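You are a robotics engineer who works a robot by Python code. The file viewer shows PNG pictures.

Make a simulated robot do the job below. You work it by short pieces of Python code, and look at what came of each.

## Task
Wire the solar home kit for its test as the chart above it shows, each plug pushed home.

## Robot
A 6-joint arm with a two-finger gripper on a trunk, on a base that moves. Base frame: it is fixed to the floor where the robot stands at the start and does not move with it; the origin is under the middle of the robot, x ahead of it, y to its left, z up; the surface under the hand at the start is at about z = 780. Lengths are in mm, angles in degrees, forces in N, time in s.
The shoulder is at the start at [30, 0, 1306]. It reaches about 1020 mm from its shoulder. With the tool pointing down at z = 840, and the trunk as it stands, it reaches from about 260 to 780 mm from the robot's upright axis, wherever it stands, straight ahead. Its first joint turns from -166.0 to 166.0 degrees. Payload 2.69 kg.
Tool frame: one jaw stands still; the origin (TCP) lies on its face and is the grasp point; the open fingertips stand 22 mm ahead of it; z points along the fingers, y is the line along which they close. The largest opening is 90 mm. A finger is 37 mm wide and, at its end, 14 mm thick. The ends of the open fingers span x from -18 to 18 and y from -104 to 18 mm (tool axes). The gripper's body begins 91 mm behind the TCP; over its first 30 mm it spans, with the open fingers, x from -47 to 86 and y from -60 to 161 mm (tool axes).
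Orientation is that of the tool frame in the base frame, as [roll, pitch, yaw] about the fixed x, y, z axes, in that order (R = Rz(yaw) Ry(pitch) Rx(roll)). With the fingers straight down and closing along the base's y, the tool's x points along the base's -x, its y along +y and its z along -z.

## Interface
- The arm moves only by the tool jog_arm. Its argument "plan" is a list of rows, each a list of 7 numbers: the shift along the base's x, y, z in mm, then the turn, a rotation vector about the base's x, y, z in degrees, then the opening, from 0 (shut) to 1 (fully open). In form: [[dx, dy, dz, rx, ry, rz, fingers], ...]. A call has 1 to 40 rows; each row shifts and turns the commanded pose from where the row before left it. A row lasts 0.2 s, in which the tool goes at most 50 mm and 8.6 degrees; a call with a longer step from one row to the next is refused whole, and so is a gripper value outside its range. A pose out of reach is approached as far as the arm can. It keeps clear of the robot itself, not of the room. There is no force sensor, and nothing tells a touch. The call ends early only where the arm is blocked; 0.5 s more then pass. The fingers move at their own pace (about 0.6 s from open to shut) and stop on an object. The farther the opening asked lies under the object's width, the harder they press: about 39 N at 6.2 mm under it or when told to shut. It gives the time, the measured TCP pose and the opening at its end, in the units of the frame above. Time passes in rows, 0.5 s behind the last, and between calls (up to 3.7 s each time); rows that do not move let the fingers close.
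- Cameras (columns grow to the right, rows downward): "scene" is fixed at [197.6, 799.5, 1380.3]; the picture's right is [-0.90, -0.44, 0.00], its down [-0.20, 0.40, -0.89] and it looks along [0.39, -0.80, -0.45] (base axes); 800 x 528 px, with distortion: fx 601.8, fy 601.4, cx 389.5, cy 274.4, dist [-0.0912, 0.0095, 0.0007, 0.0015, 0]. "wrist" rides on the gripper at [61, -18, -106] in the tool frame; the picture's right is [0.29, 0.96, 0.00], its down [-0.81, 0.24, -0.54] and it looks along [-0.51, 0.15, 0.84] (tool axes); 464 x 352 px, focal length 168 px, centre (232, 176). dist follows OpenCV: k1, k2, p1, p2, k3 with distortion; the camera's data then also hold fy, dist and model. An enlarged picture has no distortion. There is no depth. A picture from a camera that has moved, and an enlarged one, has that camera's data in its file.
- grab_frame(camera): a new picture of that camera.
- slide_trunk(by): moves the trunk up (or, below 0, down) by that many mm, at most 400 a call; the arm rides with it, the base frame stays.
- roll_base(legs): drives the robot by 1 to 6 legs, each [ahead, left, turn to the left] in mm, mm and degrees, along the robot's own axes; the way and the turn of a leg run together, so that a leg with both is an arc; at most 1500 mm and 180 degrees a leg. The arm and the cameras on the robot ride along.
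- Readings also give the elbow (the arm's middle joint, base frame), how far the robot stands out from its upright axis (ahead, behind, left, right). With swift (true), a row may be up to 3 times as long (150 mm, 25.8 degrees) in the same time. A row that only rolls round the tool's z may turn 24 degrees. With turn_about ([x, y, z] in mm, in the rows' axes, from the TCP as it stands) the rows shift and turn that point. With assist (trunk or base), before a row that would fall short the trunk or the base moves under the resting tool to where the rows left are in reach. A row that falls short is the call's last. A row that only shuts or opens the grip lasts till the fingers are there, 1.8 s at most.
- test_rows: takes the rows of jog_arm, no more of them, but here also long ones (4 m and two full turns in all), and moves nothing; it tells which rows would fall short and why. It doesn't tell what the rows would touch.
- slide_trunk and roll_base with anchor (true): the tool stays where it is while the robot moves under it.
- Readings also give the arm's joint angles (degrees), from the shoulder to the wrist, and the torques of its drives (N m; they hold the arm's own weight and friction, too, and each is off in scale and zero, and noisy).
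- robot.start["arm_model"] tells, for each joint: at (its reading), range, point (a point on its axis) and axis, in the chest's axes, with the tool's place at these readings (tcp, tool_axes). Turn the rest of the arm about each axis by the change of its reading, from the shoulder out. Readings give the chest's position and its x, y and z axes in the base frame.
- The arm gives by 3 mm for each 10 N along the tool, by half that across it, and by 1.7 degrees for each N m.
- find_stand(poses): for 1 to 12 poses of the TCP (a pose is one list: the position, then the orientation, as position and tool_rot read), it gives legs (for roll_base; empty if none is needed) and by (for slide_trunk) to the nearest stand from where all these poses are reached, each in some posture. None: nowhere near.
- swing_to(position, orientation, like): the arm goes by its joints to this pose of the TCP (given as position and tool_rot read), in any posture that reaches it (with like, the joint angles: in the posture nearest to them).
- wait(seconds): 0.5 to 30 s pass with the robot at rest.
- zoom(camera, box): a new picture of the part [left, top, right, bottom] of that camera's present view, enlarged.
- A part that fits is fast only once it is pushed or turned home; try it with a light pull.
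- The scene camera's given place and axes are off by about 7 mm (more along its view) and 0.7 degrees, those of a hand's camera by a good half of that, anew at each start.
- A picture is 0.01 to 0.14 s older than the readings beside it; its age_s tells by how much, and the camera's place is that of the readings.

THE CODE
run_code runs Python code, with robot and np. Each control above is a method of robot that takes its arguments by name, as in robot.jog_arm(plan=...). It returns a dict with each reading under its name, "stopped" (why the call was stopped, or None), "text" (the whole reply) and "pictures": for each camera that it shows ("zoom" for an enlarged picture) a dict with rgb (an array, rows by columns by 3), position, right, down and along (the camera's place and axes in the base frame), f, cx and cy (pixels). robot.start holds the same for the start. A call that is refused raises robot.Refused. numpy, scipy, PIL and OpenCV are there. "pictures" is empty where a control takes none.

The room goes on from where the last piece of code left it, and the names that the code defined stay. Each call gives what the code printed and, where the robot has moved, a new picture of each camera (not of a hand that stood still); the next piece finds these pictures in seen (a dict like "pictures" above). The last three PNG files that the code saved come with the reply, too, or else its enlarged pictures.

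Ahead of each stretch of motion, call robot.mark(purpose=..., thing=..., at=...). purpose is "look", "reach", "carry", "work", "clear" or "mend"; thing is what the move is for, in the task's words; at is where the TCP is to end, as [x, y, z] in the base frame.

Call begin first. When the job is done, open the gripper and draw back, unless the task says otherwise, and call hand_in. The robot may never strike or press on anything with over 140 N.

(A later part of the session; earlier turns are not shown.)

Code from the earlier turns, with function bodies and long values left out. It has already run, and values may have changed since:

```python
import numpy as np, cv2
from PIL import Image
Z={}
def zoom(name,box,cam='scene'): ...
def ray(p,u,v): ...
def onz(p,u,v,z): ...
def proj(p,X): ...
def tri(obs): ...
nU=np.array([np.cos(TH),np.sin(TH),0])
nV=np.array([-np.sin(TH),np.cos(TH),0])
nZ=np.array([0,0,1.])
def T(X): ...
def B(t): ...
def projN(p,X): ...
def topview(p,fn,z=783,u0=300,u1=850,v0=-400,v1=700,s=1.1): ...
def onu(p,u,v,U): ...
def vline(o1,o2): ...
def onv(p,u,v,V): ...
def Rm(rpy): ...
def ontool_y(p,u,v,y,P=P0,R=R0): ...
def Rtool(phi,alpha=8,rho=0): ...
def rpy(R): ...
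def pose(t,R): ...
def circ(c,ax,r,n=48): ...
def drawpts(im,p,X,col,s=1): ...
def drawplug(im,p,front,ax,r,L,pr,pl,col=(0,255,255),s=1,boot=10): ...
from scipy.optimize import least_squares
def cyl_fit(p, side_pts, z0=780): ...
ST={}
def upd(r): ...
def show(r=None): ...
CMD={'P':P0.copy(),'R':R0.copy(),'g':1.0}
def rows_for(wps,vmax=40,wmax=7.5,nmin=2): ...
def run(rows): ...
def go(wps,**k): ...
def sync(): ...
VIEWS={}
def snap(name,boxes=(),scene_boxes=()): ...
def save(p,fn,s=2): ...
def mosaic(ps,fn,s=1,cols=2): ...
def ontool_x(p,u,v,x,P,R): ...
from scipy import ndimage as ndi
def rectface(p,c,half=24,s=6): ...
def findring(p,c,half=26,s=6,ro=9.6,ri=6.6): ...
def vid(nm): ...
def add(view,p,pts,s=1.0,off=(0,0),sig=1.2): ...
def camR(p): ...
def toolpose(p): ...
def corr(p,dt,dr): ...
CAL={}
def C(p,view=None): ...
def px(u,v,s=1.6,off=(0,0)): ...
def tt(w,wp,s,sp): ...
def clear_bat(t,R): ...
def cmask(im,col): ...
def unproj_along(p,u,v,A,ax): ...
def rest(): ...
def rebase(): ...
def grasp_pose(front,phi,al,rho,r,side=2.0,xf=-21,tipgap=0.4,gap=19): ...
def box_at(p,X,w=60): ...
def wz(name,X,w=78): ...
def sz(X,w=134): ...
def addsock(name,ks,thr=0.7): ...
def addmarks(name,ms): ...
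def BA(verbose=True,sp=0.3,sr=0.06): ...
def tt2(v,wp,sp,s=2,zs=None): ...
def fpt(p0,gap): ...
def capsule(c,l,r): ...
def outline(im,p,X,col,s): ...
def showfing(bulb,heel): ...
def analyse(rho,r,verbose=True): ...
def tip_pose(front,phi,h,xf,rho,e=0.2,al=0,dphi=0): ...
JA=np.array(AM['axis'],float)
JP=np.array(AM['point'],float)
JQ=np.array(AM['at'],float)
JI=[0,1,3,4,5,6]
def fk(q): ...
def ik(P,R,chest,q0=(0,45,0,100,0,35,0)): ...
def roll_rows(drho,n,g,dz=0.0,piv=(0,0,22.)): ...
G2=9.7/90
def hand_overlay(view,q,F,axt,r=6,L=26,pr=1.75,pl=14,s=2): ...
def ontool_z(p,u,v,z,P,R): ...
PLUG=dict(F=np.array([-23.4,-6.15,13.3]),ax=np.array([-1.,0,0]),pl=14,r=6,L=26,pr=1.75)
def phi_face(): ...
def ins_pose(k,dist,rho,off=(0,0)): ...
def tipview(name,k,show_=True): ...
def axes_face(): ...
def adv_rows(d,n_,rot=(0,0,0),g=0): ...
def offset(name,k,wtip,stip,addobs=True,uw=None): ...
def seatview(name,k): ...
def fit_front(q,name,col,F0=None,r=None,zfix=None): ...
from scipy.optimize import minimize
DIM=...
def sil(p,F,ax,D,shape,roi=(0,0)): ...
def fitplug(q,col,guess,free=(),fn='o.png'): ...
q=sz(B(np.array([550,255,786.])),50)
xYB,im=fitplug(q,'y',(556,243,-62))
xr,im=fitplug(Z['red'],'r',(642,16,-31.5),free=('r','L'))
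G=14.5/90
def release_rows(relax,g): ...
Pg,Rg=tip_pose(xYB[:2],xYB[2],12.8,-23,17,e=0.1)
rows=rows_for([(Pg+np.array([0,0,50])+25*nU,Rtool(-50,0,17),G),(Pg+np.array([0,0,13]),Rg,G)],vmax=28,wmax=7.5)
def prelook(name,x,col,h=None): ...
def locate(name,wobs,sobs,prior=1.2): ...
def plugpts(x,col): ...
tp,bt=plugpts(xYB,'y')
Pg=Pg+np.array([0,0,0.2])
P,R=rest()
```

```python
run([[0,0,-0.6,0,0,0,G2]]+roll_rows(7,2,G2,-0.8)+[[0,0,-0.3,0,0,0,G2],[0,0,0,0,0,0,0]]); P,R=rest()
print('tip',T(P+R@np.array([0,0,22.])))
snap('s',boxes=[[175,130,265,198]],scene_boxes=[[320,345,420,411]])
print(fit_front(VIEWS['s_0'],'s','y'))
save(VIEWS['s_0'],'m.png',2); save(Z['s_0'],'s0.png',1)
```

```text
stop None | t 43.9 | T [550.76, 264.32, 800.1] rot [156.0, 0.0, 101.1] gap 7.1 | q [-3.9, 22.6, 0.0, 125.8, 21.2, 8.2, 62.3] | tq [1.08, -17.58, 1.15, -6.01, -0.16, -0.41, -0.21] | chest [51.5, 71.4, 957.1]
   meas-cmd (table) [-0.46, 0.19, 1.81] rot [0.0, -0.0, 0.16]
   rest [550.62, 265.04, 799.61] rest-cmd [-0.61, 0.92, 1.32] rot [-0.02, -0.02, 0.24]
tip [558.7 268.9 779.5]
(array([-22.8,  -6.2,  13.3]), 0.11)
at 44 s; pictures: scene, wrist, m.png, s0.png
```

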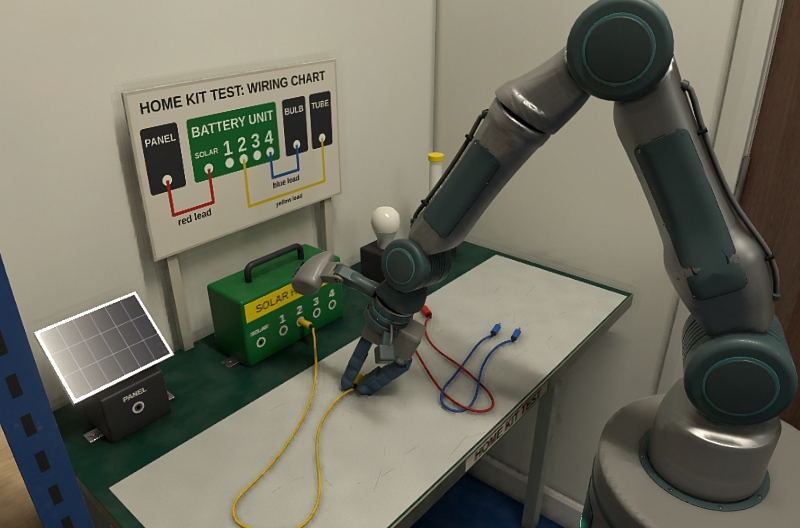

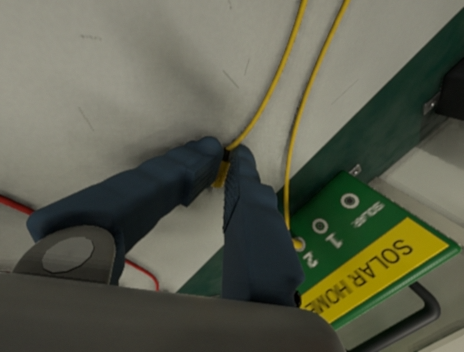

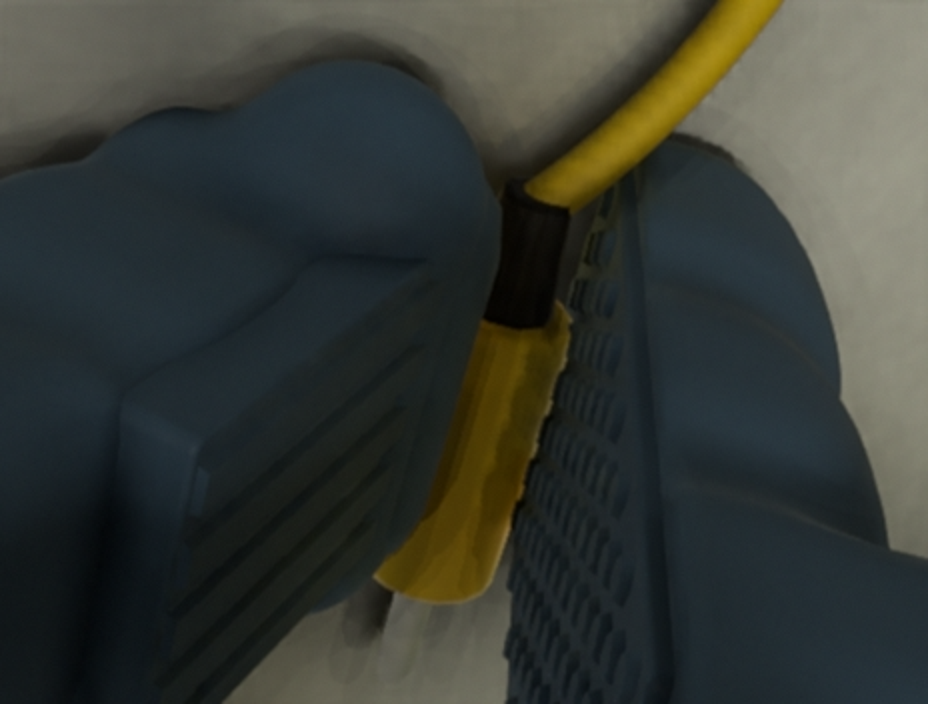

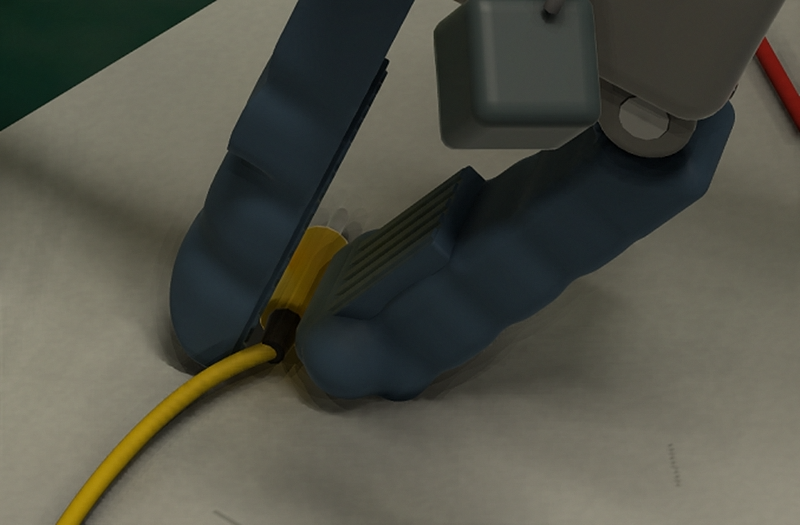

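```python
def frames(q):
    R=np.eye(3); t=np.zeros(3); out={}
    for i in JI:
        out[i]=(R@JP[i]+t,R@JA[i]/np.linalg.norm(JA[i]))
        Ri=cv2.Rodrigues(JA[i]/np.linalg.norm(JA[i])*np.radians(q[i]-JQ[i]))[0]; t=t+R@(JP[i]-Ri@JP[i]); R=R@Ri
    return out
q=np.array(ST['r']['joint angles']); fr=frames(q); P,R=toolpose(VIEWS['s']); Wc=P+R@np.array([0,0,-238.]); a6=fr[5][1]
zq=sz(Wc-np.array([0,0,20]),134); p=C(zq); im=np.clip(zq['rgb']*1.5,0,255).astype(np.uint8)
for s in (-42,42): drawpts(im,p,circ(Wc+a6*s,a6,36),(0,255,255))
for zz,rr in ((-200,36),(-180,38),(-150,34)): drawpts(im,p,circ(P+R@np.array([0,0,zz]),R[:,2],rr),(255,0,255))
Image.fromarray(im).save('m.png')
zt=zoom('tubetop',[410,140,470,180]); p=C(zt); im=zt['rgb'].copy()
ct=B(np.array([761,-226,1026.]))
drawpts(im,p,circ(ct,nZ,15),(255,0,255)); Image.fromarray(im).save('s0.png')
pc=C(Z['cornerR']); print('wall/table edge',T(onz(pc,0,31*1.25,779.6)),T(onz(pc,799,229*1.25,779.6)))
```

```text
wall/table edge [ 742.  -339.7  779.6] [ 584.8 -339.   779.6]
at 44 s; pictures: m.png, s0.png
```

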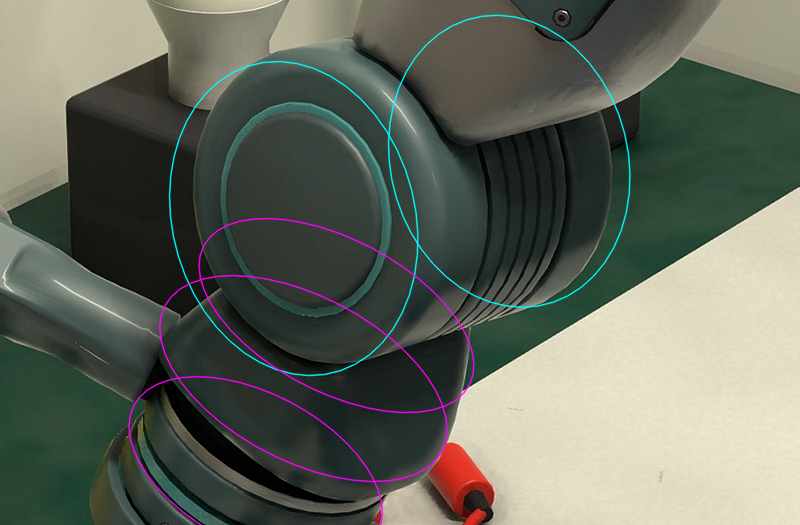

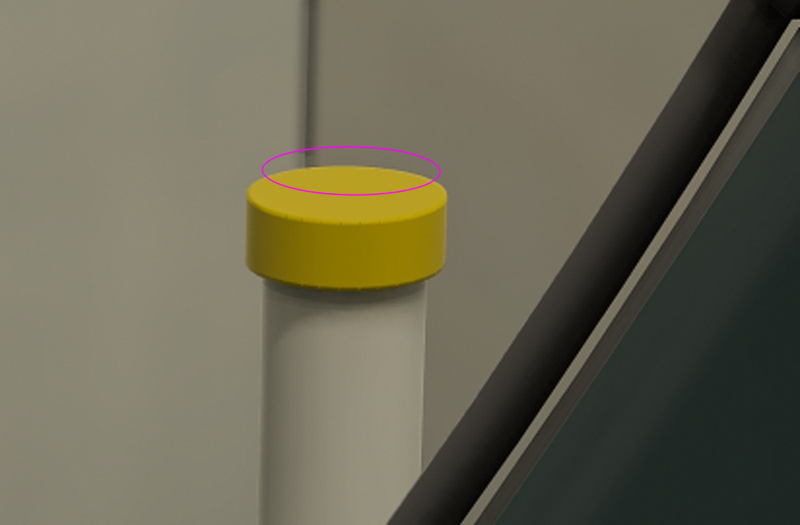

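```python
PLUG.update(F=np.array([-22.8,-5.9,12.9]))
Ph,Rh=ins_pose('T',-14,11); print('home',T(Ph),clear_bat(T(Ph),Rh))
Pi,Ri=ins_pose('T',10,11)
tb=lambda *a:B(np.array(a,float))
robot.mark(purpose='carry',thing='yellow plug to TUBE',at=[float(x) for x in Pi])
wps=[(CMD['P']+np.array([0,0,35]),Rtool(-62,0,21),0),(tb(645,140,950),Rtool(-28,0,16),0),(tb(706,-15,1003),Rtool(-2,0,12),0),(tb(700,-115,985),Rtool(0,0,11),0),(tb(664,-205,880),Rtool(0,0,11),0),(Pi-8*nU+np.array([0,0,3]),Ri,0),(Pi,Ri,0)]
for w in wps: print(T(w[0]),clear_bat(T(w[0]),w[1]))
rows=rows_for(wps,vmax=32,wmax=7); print(len(rows),robot.test_rows(plan=rows)['text'])
```

```text
home [ 698.7 -222.6  833.6] [208.9 254.3  34.6]
[551.2 264.1 833.3] [102.3 115.2 297.3]
[645. 140. 950.] [169.8 146.4 272.9]
[ 706.  -15. 1003.] [215.8 201.8 216.3]
[ 700. -115.  985.] [227.6 234.7 159.6]
[ 664. -205.  880.] [214.7 256.3  78. ]
[ 666.7 -222.4  836.6] [211.8 261.3  53.9]
[ 674.7 -222.4  833.6] [209.9 258.9  47.3]
25 every row is in reach
at 44 s; pictures: scene, wrist
```

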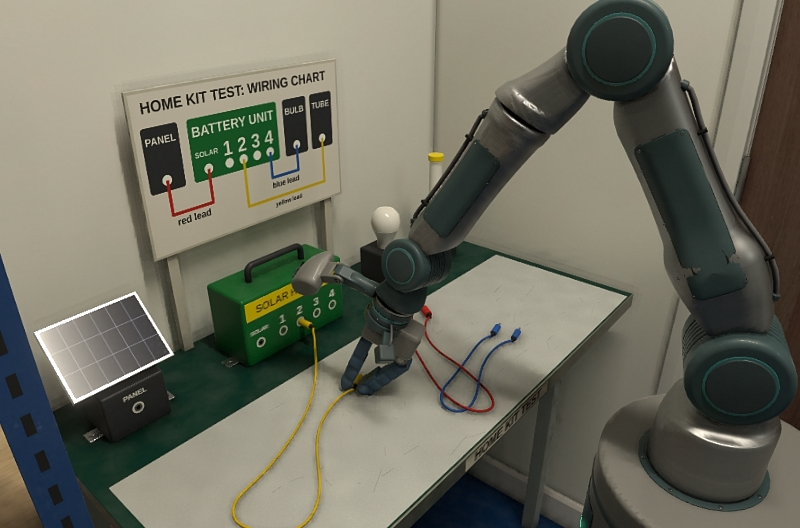

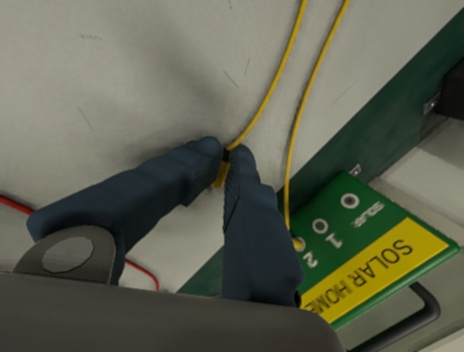

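```python
run(rows); rest()
snap('t',scene_boxes=[[290,220,490,352]]); save(Z['t_0'],'s0.png',1); qw,qs=tipview('t','T'); print(fit_front(qw,'t','y'))
```

```text
stop None | t 49.5 | T [673.56, -224.09, 831.7] rot [169.3, -0.1, 165.0] gap 0.0 | q [44.6, 52.0, 0.0, 60.4, 9.7, 73.0, -33.0] | tq [0.74, -32.63, 0.95, -9.17, 0.26, 0.14, -0.09] | chest [52.7, 69.0, 956.9]
   meas-cmd (table) [-1.17, -1.67, -1.93] rot [-0.3, 0.1, -0.1]
   rest [674.64, -224.31, 832.74] rest-cmd [-0.1, -1.9, -0.89] rot [-0.23, -0.02, -0.13]
pred wrist tip [362.4 203.8] scene tip [1129.4  280.5]
(array([-10.8,  -5.9,  12.9]), 0.0)
at 49 s; pictures: scene, wrist, s0.png, m.png
```

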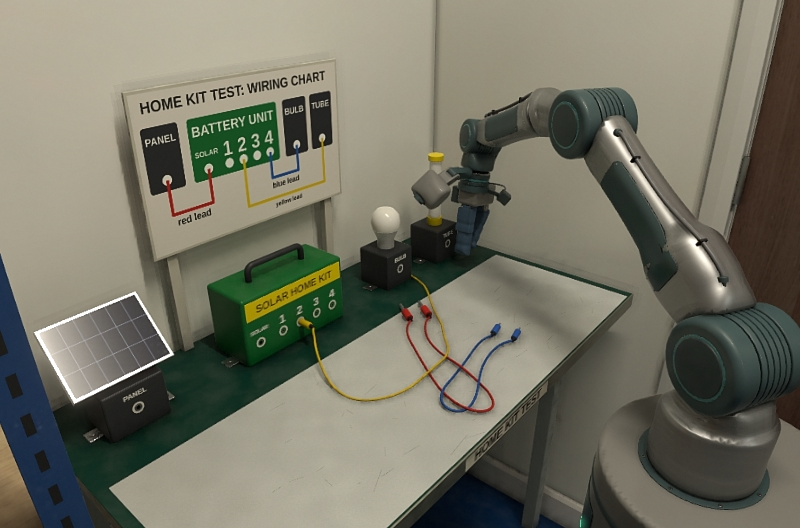

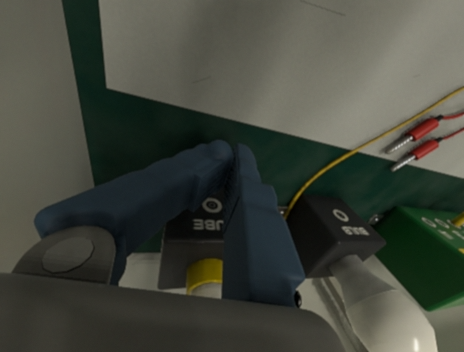

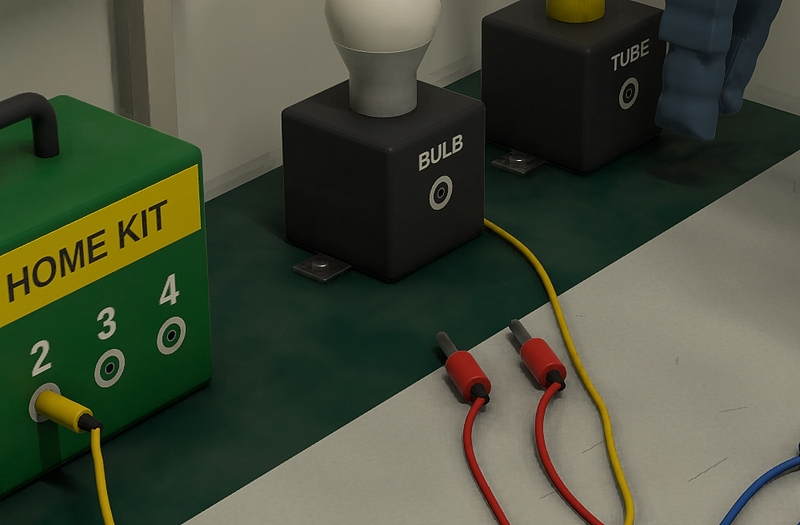

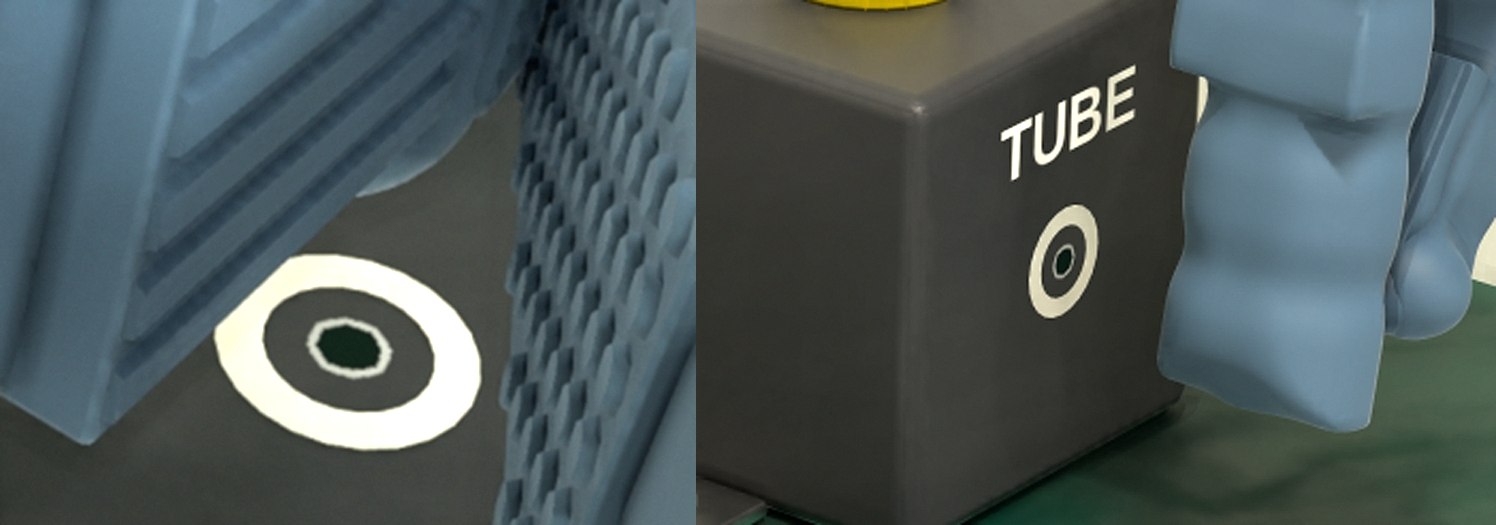

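```python
S1=robot.grab_frame(camera='scene')['pictures']['scene']
topview(C(S1),'top.png',z=782,u0=320,u1=850,v0=-360,v1=560,s=1.4)
q=robot.zoom(camera='wrist',box=[250,130,400,244])['pictures']['zoom']; q['P']=0; Image.fromarray(np.clip(q['rgb']*1.8,0,255).astype(np.uint8)).resize((928,704),Image.BICUBIC).save('m.png')
p=C(VIEWS['t'])
for uv in [(287,213),(300,192),(325,168),(360,148),(400,126)]: print(T(onz(p,*uv,781.6)))
print('boxes',[T(onz(C(Z['lamps']),*uv,779.6)).round() for uv in [(270,479),(393,415),(528,337),(629,284),(131,425),(403,320),(441,336),(474,318)]])
```

```text
[764.2 -96.1 781.6]
[722.  -97.1 781.6]
[679.4 -83.2 781.6]
[644.4 -52.5 781.6]
[608.5 -19.2 781.6]
boxes [array([726., -18., 780.]), array([723., -94., 780.]), array([ 723., -189.,  780.]), array([ 721., -263.,  780.]), array([801., -17., 780.]), array([ 776., -168.,  780.]), array([ 753., -166.,  780.]), array([ 753., -190.,  780.])]
at 49 s; pictures: top.png, m.png
```

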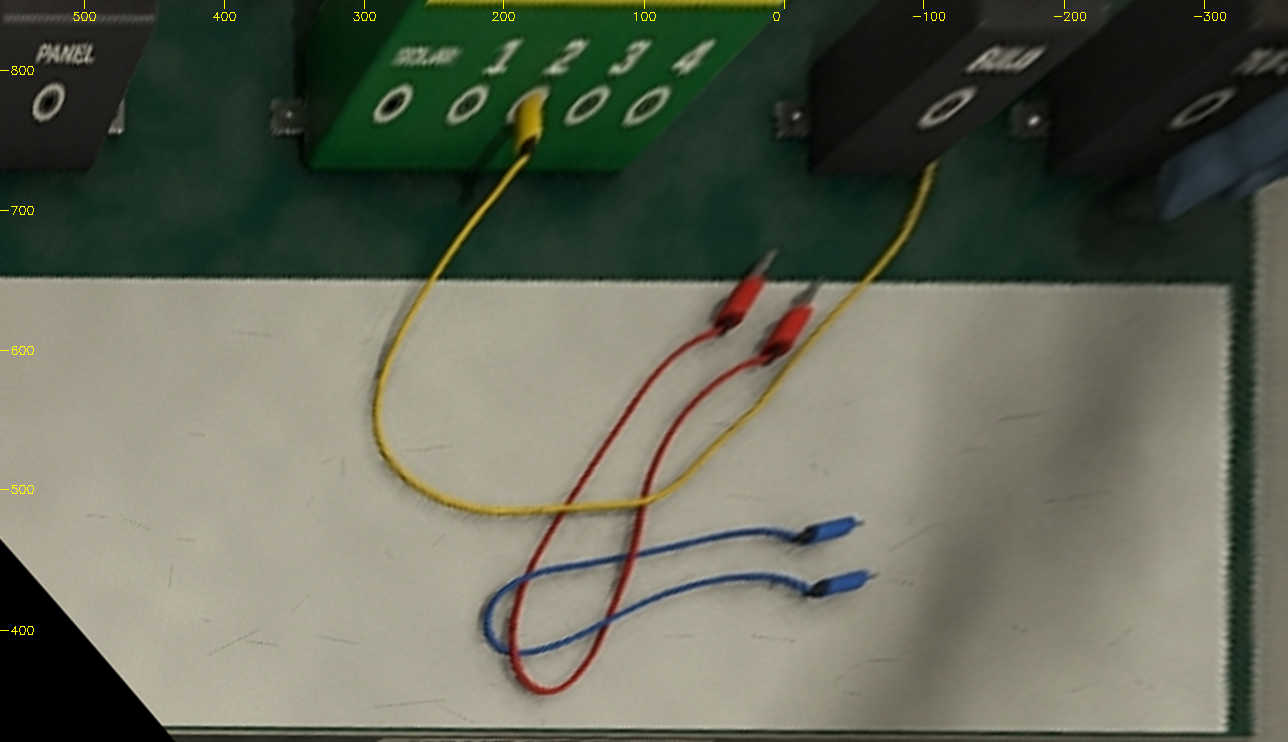

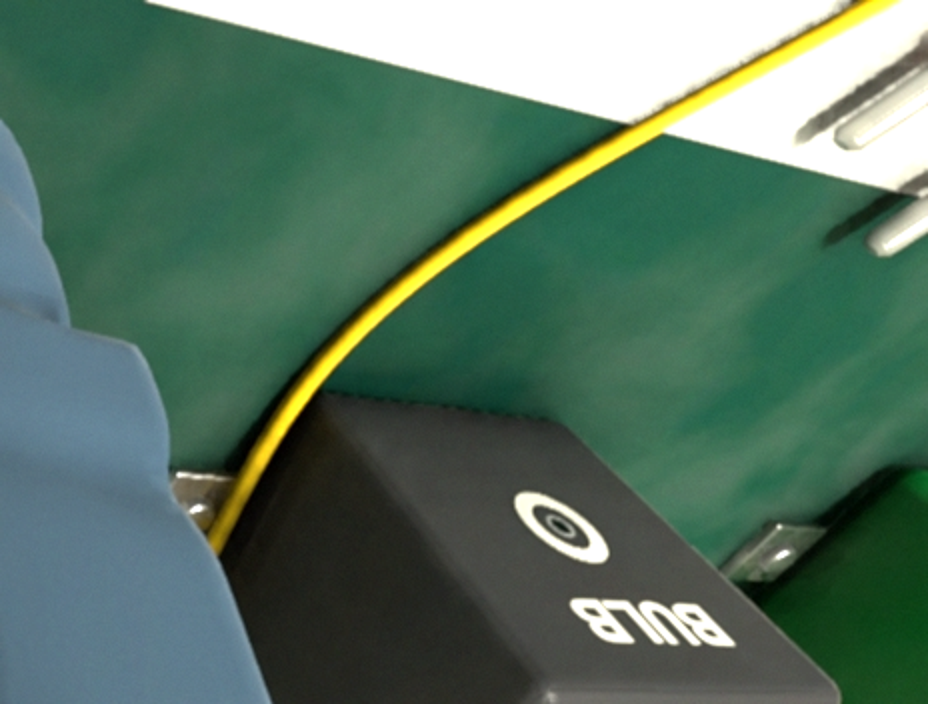

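```python
pS=C(S1); 
for uv in [(486,222),(520,245),(545,280),(558,310)]: print(T(onz(C(Z['t_0']),*uv,781.6)))
cp=np.array([668,-75.5,781.6]); Rd=Rtool(15,0,-4)
Pd=B(cp+np.array([0,0,2.0]))-Rd@np.array([0,3,22.])
robot.mark(purpose='mend',thing='yellow lead, fallen plug between the lamps',at=[float(x) for x in Pd])
go([(tb(655,-190,850),Rtool(4,0,6),15/90),(Pd+np.array([0,0,25]),Rd,38/90)],vmax=30); rest()
snap('u',boxes=[[130,130,290,251]],scene_boxes=[[370,240,470,306]])
Image.fromarray(np.clip(VIEWS['u_0']['rgb']*1.6,0,255).astype(np.uint8)).resize((928,704),Image.BICUBIC).save('m.png'); save(Z['u_0'],'s0.png',1)
```

```text
[ 728.9 -103.1  781.6]
[697.5 -93.3 781.6]
[662.7 -70.2 781.6]
[637.8 -48.5 781.6]
stop None | t 52.0 | T [668.11, -80.38, 831.1] rot [-175.9, 0.0, -179.3] gap 37.8 | q [28.5, 39.1, 0.0, 84.8, -4.4, 54.0, -26.7] | tq [0.52, -28.39, 0.93, -9.96, -0.2, 0.07, -0.07] | chest [52.8, 70.0, 957.9]
   meas-cmd (table) [-0.27, -3.47, 0.34] rot [-0.1, -0.03, 0.2]
   rest [670.31, -80.35, 830.04] rest-cmd [1.94, -3.44, -0.71] rot [-0.03, 0.01, 0.11]
at 52 s; pictures: scene, wrist, m.png, s0.png
```

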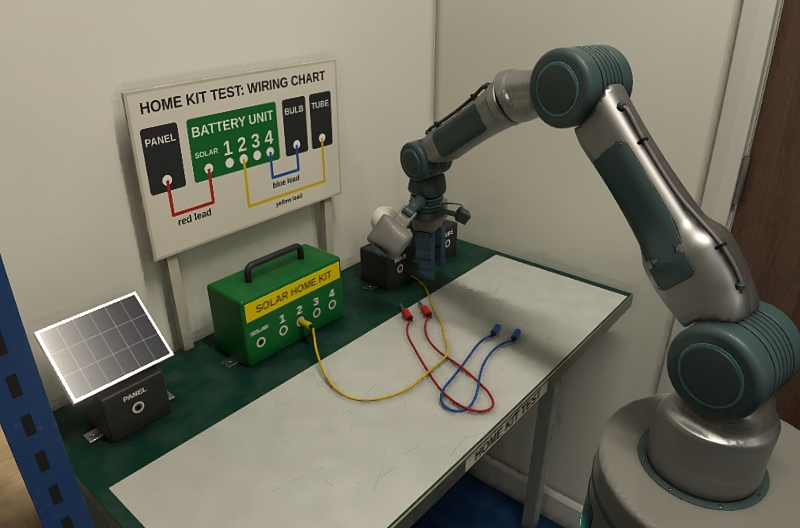

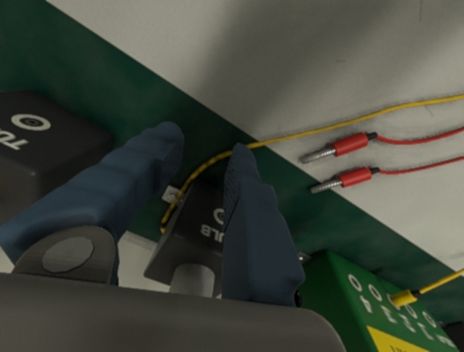

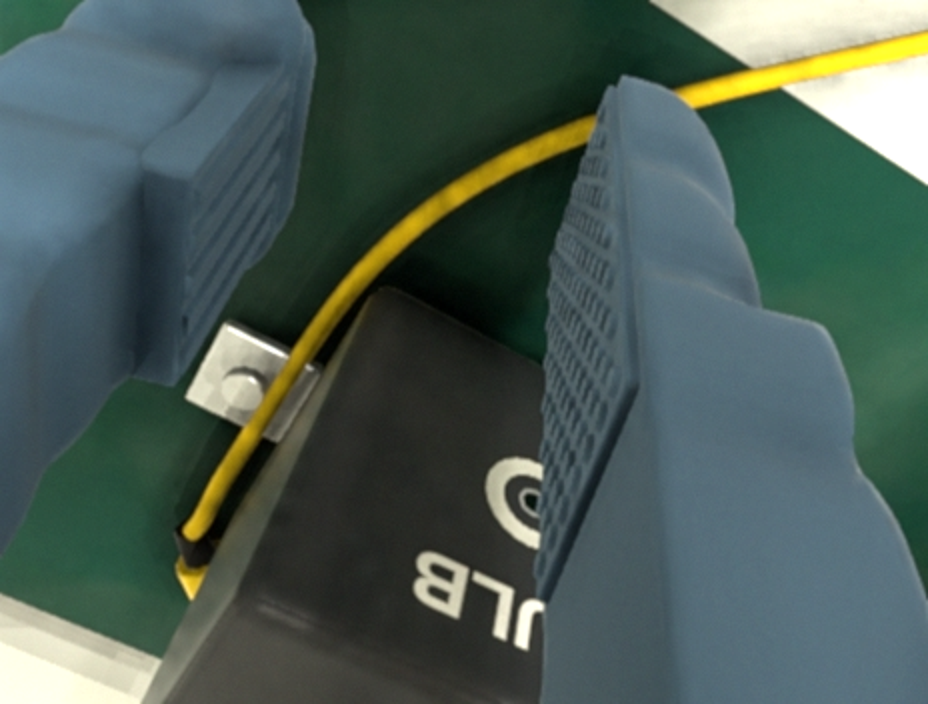

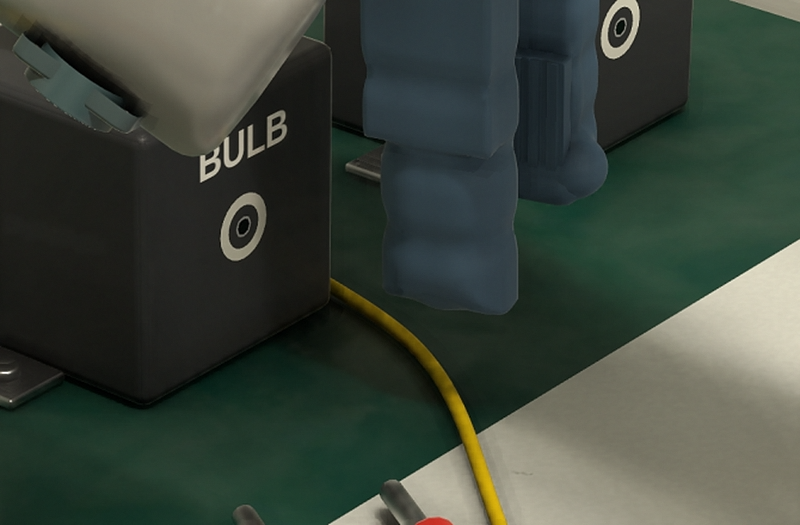

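```python
p=C(VIEWS['u_0'])
for uv in [(190,535),(260,420),(380,260),(500,165),(590,128),(720,90)]: print(T(onz(p,*px(*uv,2),782)))
P=(ST['P']+ST['Pr'])/2; CMD['P']=P.copy(); CMD['R']=ST['Rr'].copy()
G3=38/90
Pp=B(np.array([668,-75.0,781.4]))-CMD['R']@np.array([0,3,22.]); R_=CMD['R']
go([(Pp+np.array([0,0,5]),R_,G3),(Pp,R_,G3)],vmax=9,nmin=4)
print('tip',T(ST['P']+ST['R']@np.array([0,3,22.])))
go([(Pp+tb(-55,-22,0),R_,G3)],vmax=12); rest()
snap('v',boxes=[[130,130,290,251]],scene_boxes=[[390,250,490,316]])
Image.fromarray(np.clip(VIEWS['v_0']['rgb']*1.6,0,255).astype(np.uint8)).resize((928,704),Image.BICUBIC).save('m.png'); save(Z['v_0'],'s0.png',1)
```

```text
[ 815.5 -104.3  782. ]
[ 771.7 -103.6  782. ]
[719.7 -99.2 782. ]
[688.9 -89.5 782. ]
[673.8 -79.7 782. ]
[655.5 -64.8 782. ]
stop None | t 53.4 | T [666.83, -75.03, 805.5] rot [-175.9, 0.1, -179.3] gap 37.8 | q [28.1, 40.6, 0.0, 86.4, -4.6, 50.9, -26.1] | tq [1.75, -25.39, 0.59, -7.78, -0.35, -0.07, -0.13] | chest [52.6, 70.2, 957.9]
   meas-cmd (table) [-1.56, 1.37, 1.94] rot [-0.04, -0.13, 0.08]
tip [666.5 -73.7 783.3]
stop None | t 55.3 | T [611.93, -97.59, 804.9] rot [-175.9, 0.0, -179.3] gap 37.8 | q [31.6, 35.2, 0.0, 96.9, -4.8, 45.6, -29.1] | tq [0.77, -25.49, 1.22, -8.87, -0.27, 0.04, 0.0] | chest [52.5, 69.9, 957.9]
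   meas-cmd (table) [-1.46, 0.8, 1.34] rot [-0.06, -0.04, 0.09]
   rest [613.1, -96.69, 803.55] rest-cmd [-0.29, 1.71, -0.0] rot [-0.05, -0.03, 0.11]
at 55 s; pictures: scene, wrist, m.png, s0.png
```

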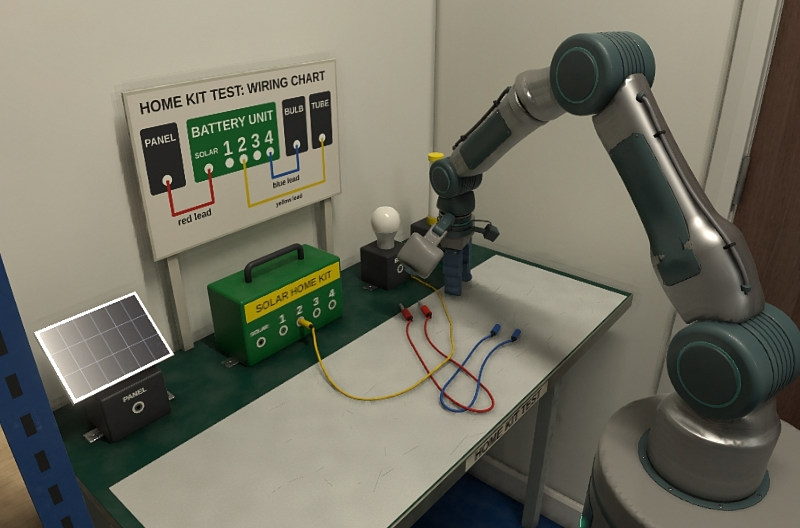

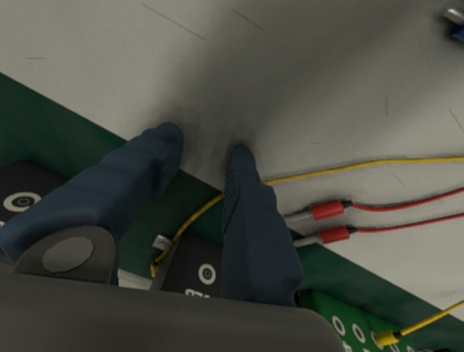

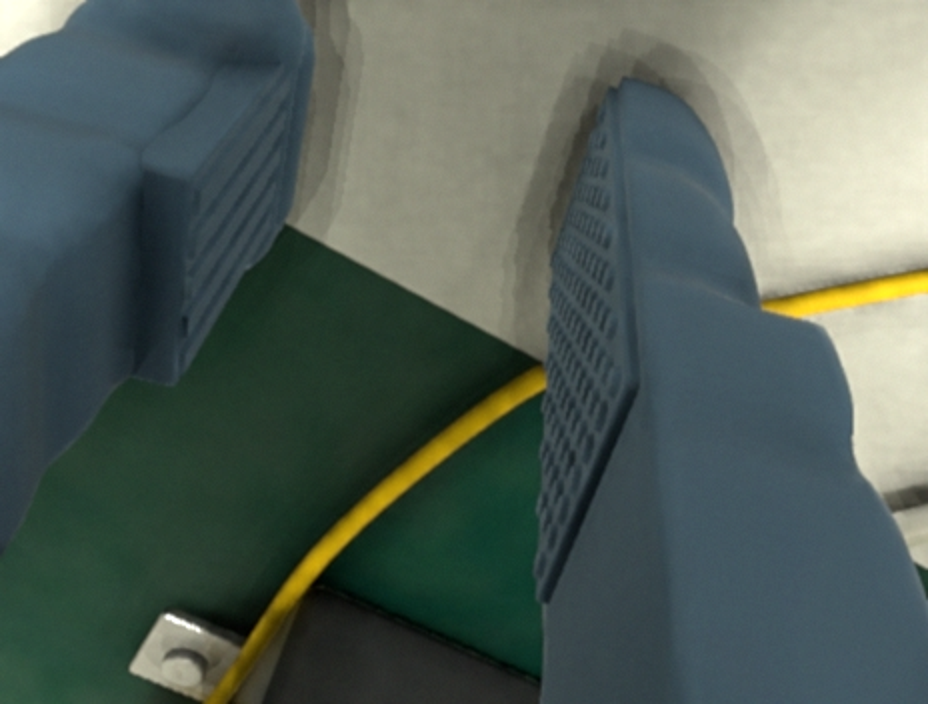

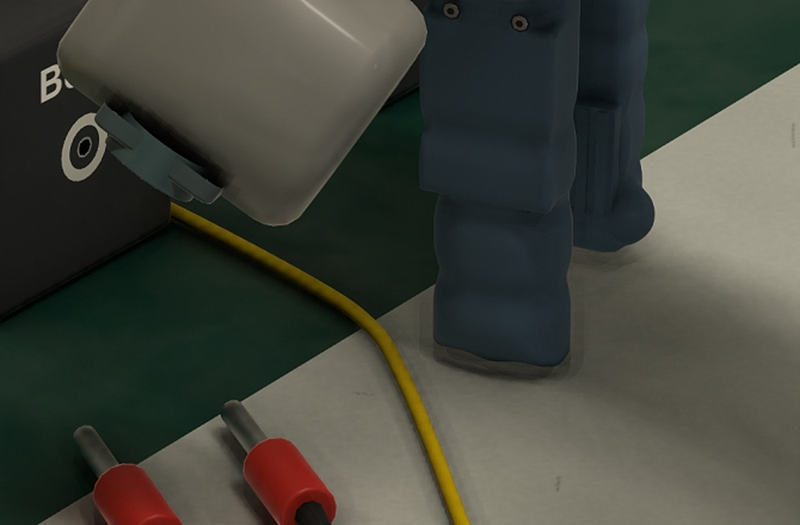

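```python
def trace(p,col,z=781.7,u0=320,u1=850,v0=-360,v1=560,s=2):
    vs=np.arange(v1,v0,-1/s); us=np.arange(u1,u0,-1/s); V,U=np.meshgrid(vs,us); X=U[...,None]*nU+V[...,None]*nV+z*nZ
    a,b=projN(p,X); im=cv2.remap(p['rgb'],a.astype('f4'),b.astype('f4'),cv2.INTER_LINEAR); m=cmask(im,col)*(im.max(2)>40)>0.6
    return U[m],V[m]
U,V=trace(C(Z['v_0']),'y')
for u in range(590,735,10):
    k=np.abs(U-u)<1
    if k.any(): print(u,round(V[k].mean(),1),end=' | ')
q=robot.zoom(camera='wrist',box=[125,205,225,281])['pictures']['zoom']; q['P']=0
Image.fromarray(np.clip(q['rgb']*1.6,0,255).astype(np.uint8)).resize((928,704),Image.BICUBIC).save('m.png')
U,V=trace(C(q),'y',z=784)
print()
for u in range(680,840,10):
    k=np.abs(U-u)<1
    if k.any(): print(u,round(V[k].mean(),1),end=' | ')
```

```text
590 -34.7 | 600 -43.8 | 610 -53.2 | 620 -61.8 | 630 -70.6 | 640 -78.3 | 650 -84.0 | 660 -87.8 | 670 -90.4 | 680 -92.6 | 690 -94.8 | 700 -96.7 | 710 -98.6 | 720 -100.2 | 730 -103.2 | 
680 -92.2 | 690 -94.2 | 700 -95.9 | 710 -97.0 | 720 -98.0 | 730 -97.5 | 740 -97.1 | 750 -97.5 | 760 -97.3 | 770 -97.5 | 780 -98.5 | 790 -99.4 | 800 -102.1 | 810 -103.6 | 820 -98.6 | 830 -96.1 |
at 55 s; pictures: m.png
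```

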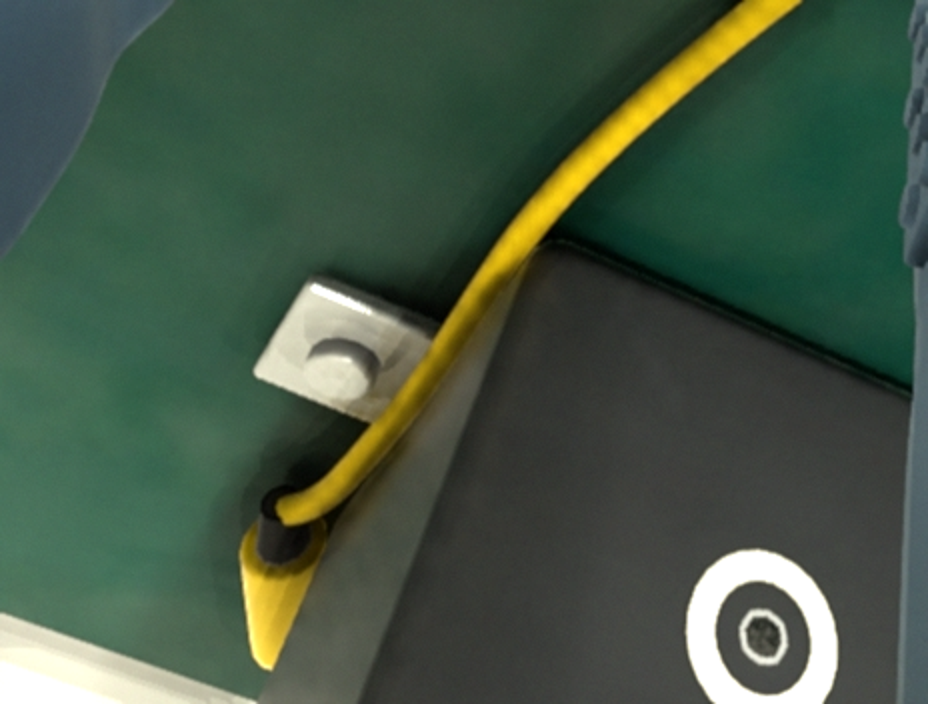

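```python
Rd=Rtool(50,0,0); G=14.5/90
CMD['P']=(ST['P']+ST['Pr'])/2; CMD['R']=ST['Rr'].copy()
Pp=B(np.array([680,-92.8,780.4]))-Rd@np.array([0,2,22.])
robot.mark(purpose='mend',thing='yellow lead, draw the fallen plug out by its cable',at=[float(x) for x in Pp+tb(-135,0,0)])
go([(CMD['P']+tb(10,0,16),Rtool(22,0,-3),30/90),(Pp+tb(-4,0,20),Rd,G),(Pp+np.array([0,0,6]),Rd,G)],vmax=16,wmax=7)
go([(Pp,Rd,G)],vmax=4,nmin=2)
print('tip',T(ST['P']+ST['R']@np.array([0,2,22.])))
go([(Pp+tb(-60,6,0),Rd,G)],vmax=10); rest()
snap('w',boxes=[[60,110,290,284]],scene_boxes=[[390,250,510,329]])
Image.fromarray(np.clip(VIEWS['w_0']['rgb']*1.6,0,255).astype(np.uint8)).resize((928,704),Image.BICUBIC).save('m.png'); save(Z['w_0'],'s0.png',1)
```

```text
stop None | t 57.4 | T [681.16, -92.5, 809.4] rot [-180.0, 0.0, -144.7] gap 13.9 | q [30.8, 43.7, 0.0, 79.7, 0.2, 56.3, -66.3] | tq [1.79, -29.67, 0.86, -8.7, -0.08, -0.01, 0.0] | chest [52.9, 69.8, 957.9]
   meas-cmd (table) [-0.38, 1.59, 1.0] rot [-0.0, -0.0, -0.2]
stop None | t 57.9 | T [681.76, -92.44, 806.0] rot [-179.9, 0.3, -144.8] gap 13.9 | q [30.8, 44.0, 0.0, 79.9, 0.2, 55.6, -66.3] | tq [0.86, -26.75, 1.1, -6.48, -0.23, 0.48, 0.02] | chest [52.6, 70.0, 958.0]
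   meas-cmd (table) [0.23, 1.64, 3.6] rot [0.16, -0.27, -0.3]
tip [680.3 -91.1 784. ]
stop None | t 60.0 | T [624.41, -87.55, 805.8] rot [-179.4, 0.5, -144.7] gap 13.9 | q [31.9, 36.6, 0.0, 93.9, 0.4, 48.5, -67.6] | tq [1.34, -22.36, 1.49, -3.88, -0.49, 2.13, -0.06] | chest [52.8, 69.9, 957.9]
   meas-cmd (table) [2.88, 0.54, 3.4] rot [-0.0, -0.78, -0.2]
   rest [625.2, -87.16, 805.77] rest-cmd [3.67, 0.92, 3.37] rot [0.1, -0.81, -0.17]
at 60 s; pictures: scene, wrist, m.png, s0.png
```

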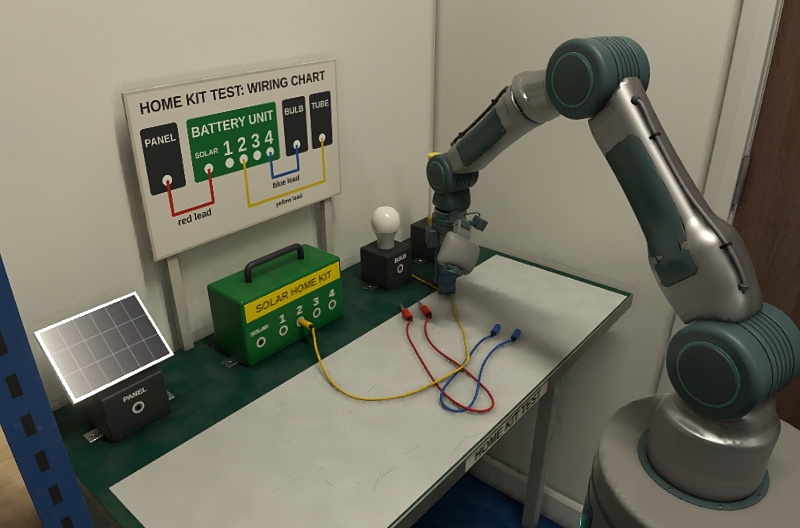

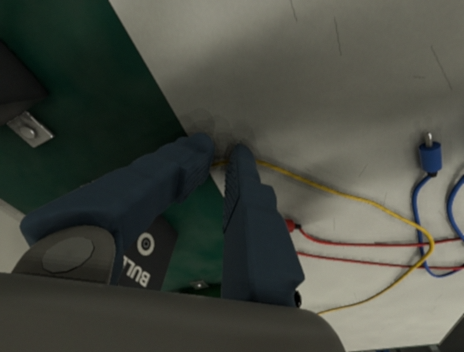

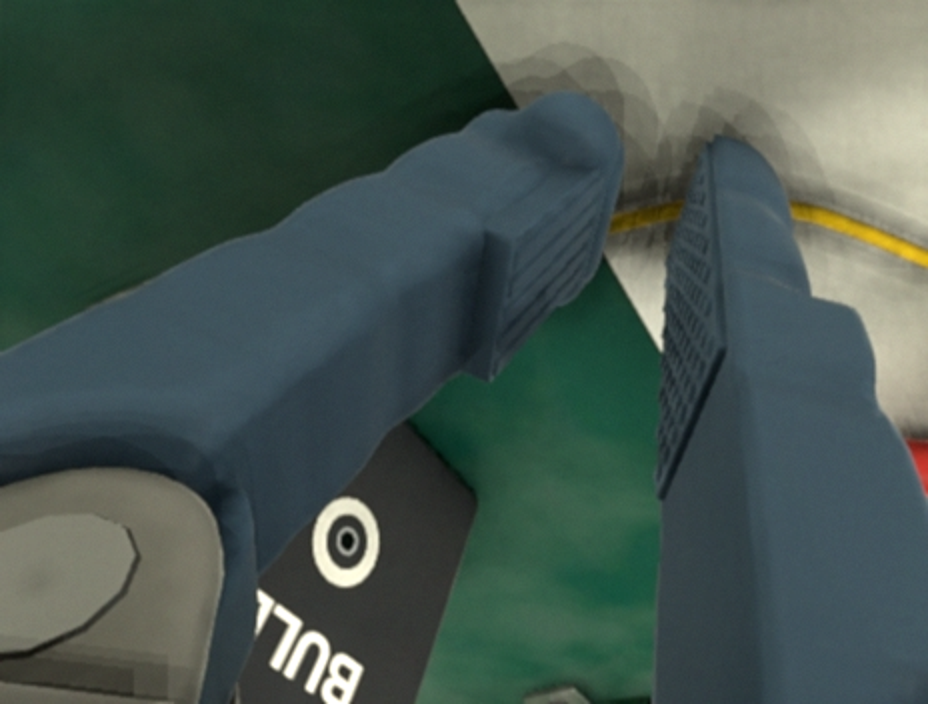

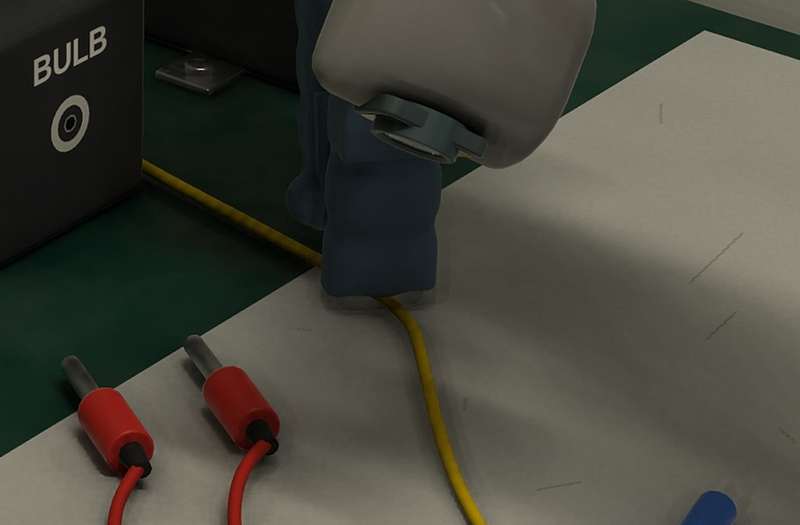

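```python
go([(CMD['P']+tb(-85,-8,0.4),Rd,G)],vmax=11); rest()
snap('x',boxes=[[60,110,290,284]],scene_boxes=[[385,240,525,332]])
Image.fromarray(np.clip(VIEWS['x_0']['rgb']*1.6,0,255).astype(np.uint8)).resize((928,704),Image.BICUBIC).save('m.png'); save(Z['x_0'],'s0.png',1)
```

```text
stop None | t 62.4 | T [535.87, -94.64, 802.4] rot [-179.8, 0.2, -144.7] gap 13.9 | q [35.7, 28.4, 0.0, 109.8, 0.3, 41.5, -71.2] | tq [0.7, -22.62, 1.38, -7.86, -0.16, 0.04, 0.01] | chest [53.3, 69.5, 957.5]
   meas-cmd (table) [-0.67, 1.44, -0.4] rot [0.02, -0.28, -0.2]
   rest [536.28, -94.79, 803.2] rest-cmd [-0.25, 1.3, 0.4] rot [0.28, -0.25, -0.31]
at 62 s; pictures: scene, wrist, m.png, s0.png
```

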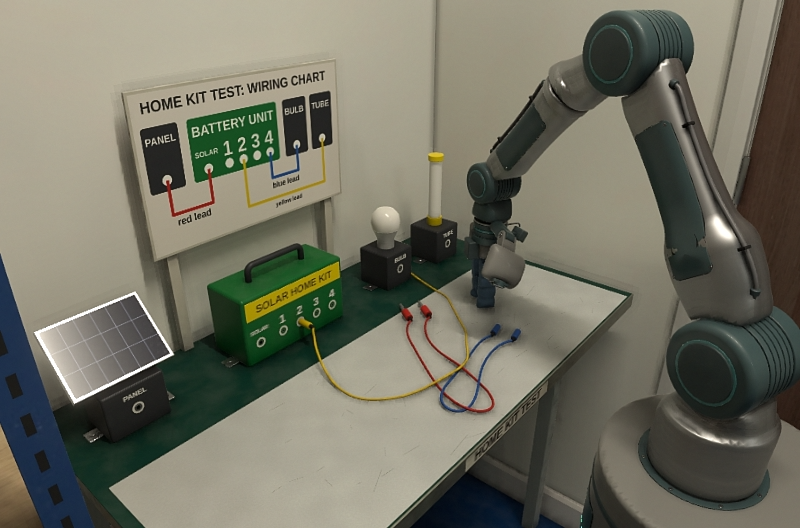

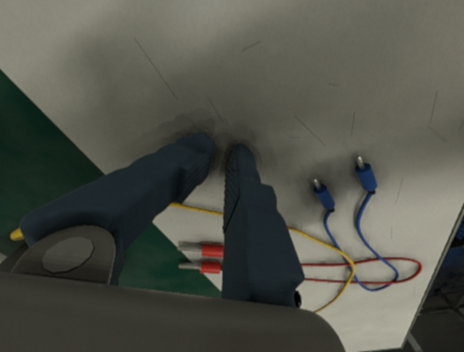

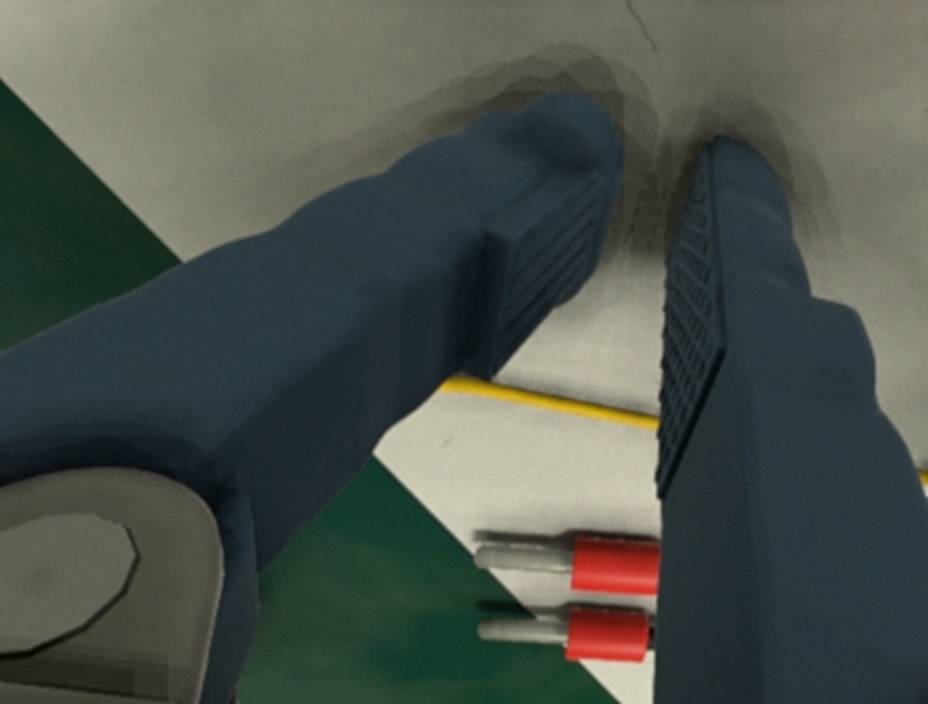

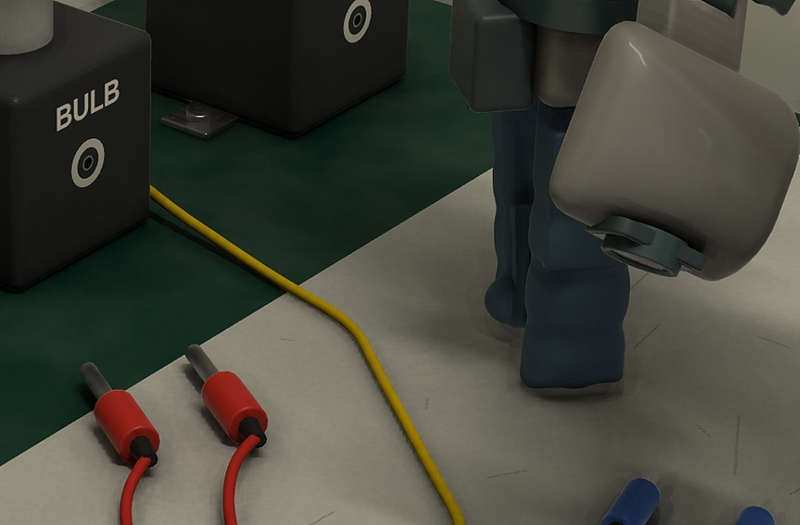

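```python
q=robot.zoom(camera='wrist',box=[0,205,78,264])['pictures']['zoom']; q['P']=0
Image.fromarray(np.clip(q['rgb']*2.0,0,255).astype(np.uint8)).resize((928,704),Image.BICUBIC).save('m.png')
U,V=trace(C(Z['x_0']),'y')
for u in range(560,745,10):
    k=np.abs(U-u)<1
    if k.any(): print(u,round(V[k].mean(),1),end=' | ')
print(); print(T(onz(C(VIEWS['x']),15,235,788)))
```

```text
560 -30.2 | 570 -38.6 | 580 -46.8 | 590 -55.2 | 600 -63.8 | 610 -71.1 | 620 -75.9 | 630 -78.9 | 640 -81.3 | 650 -84.2 | 660 -87.0 | 670 -89.8 | 680 -92.9 | 690 -95.9 | 700 -99.1 | 710 -102.2 | 720 -105.8 | 730 -109.5 | 740 -115.1 | 
[ 796.5 -108.2  788. ]
at 62 s; pictures: m.png
```

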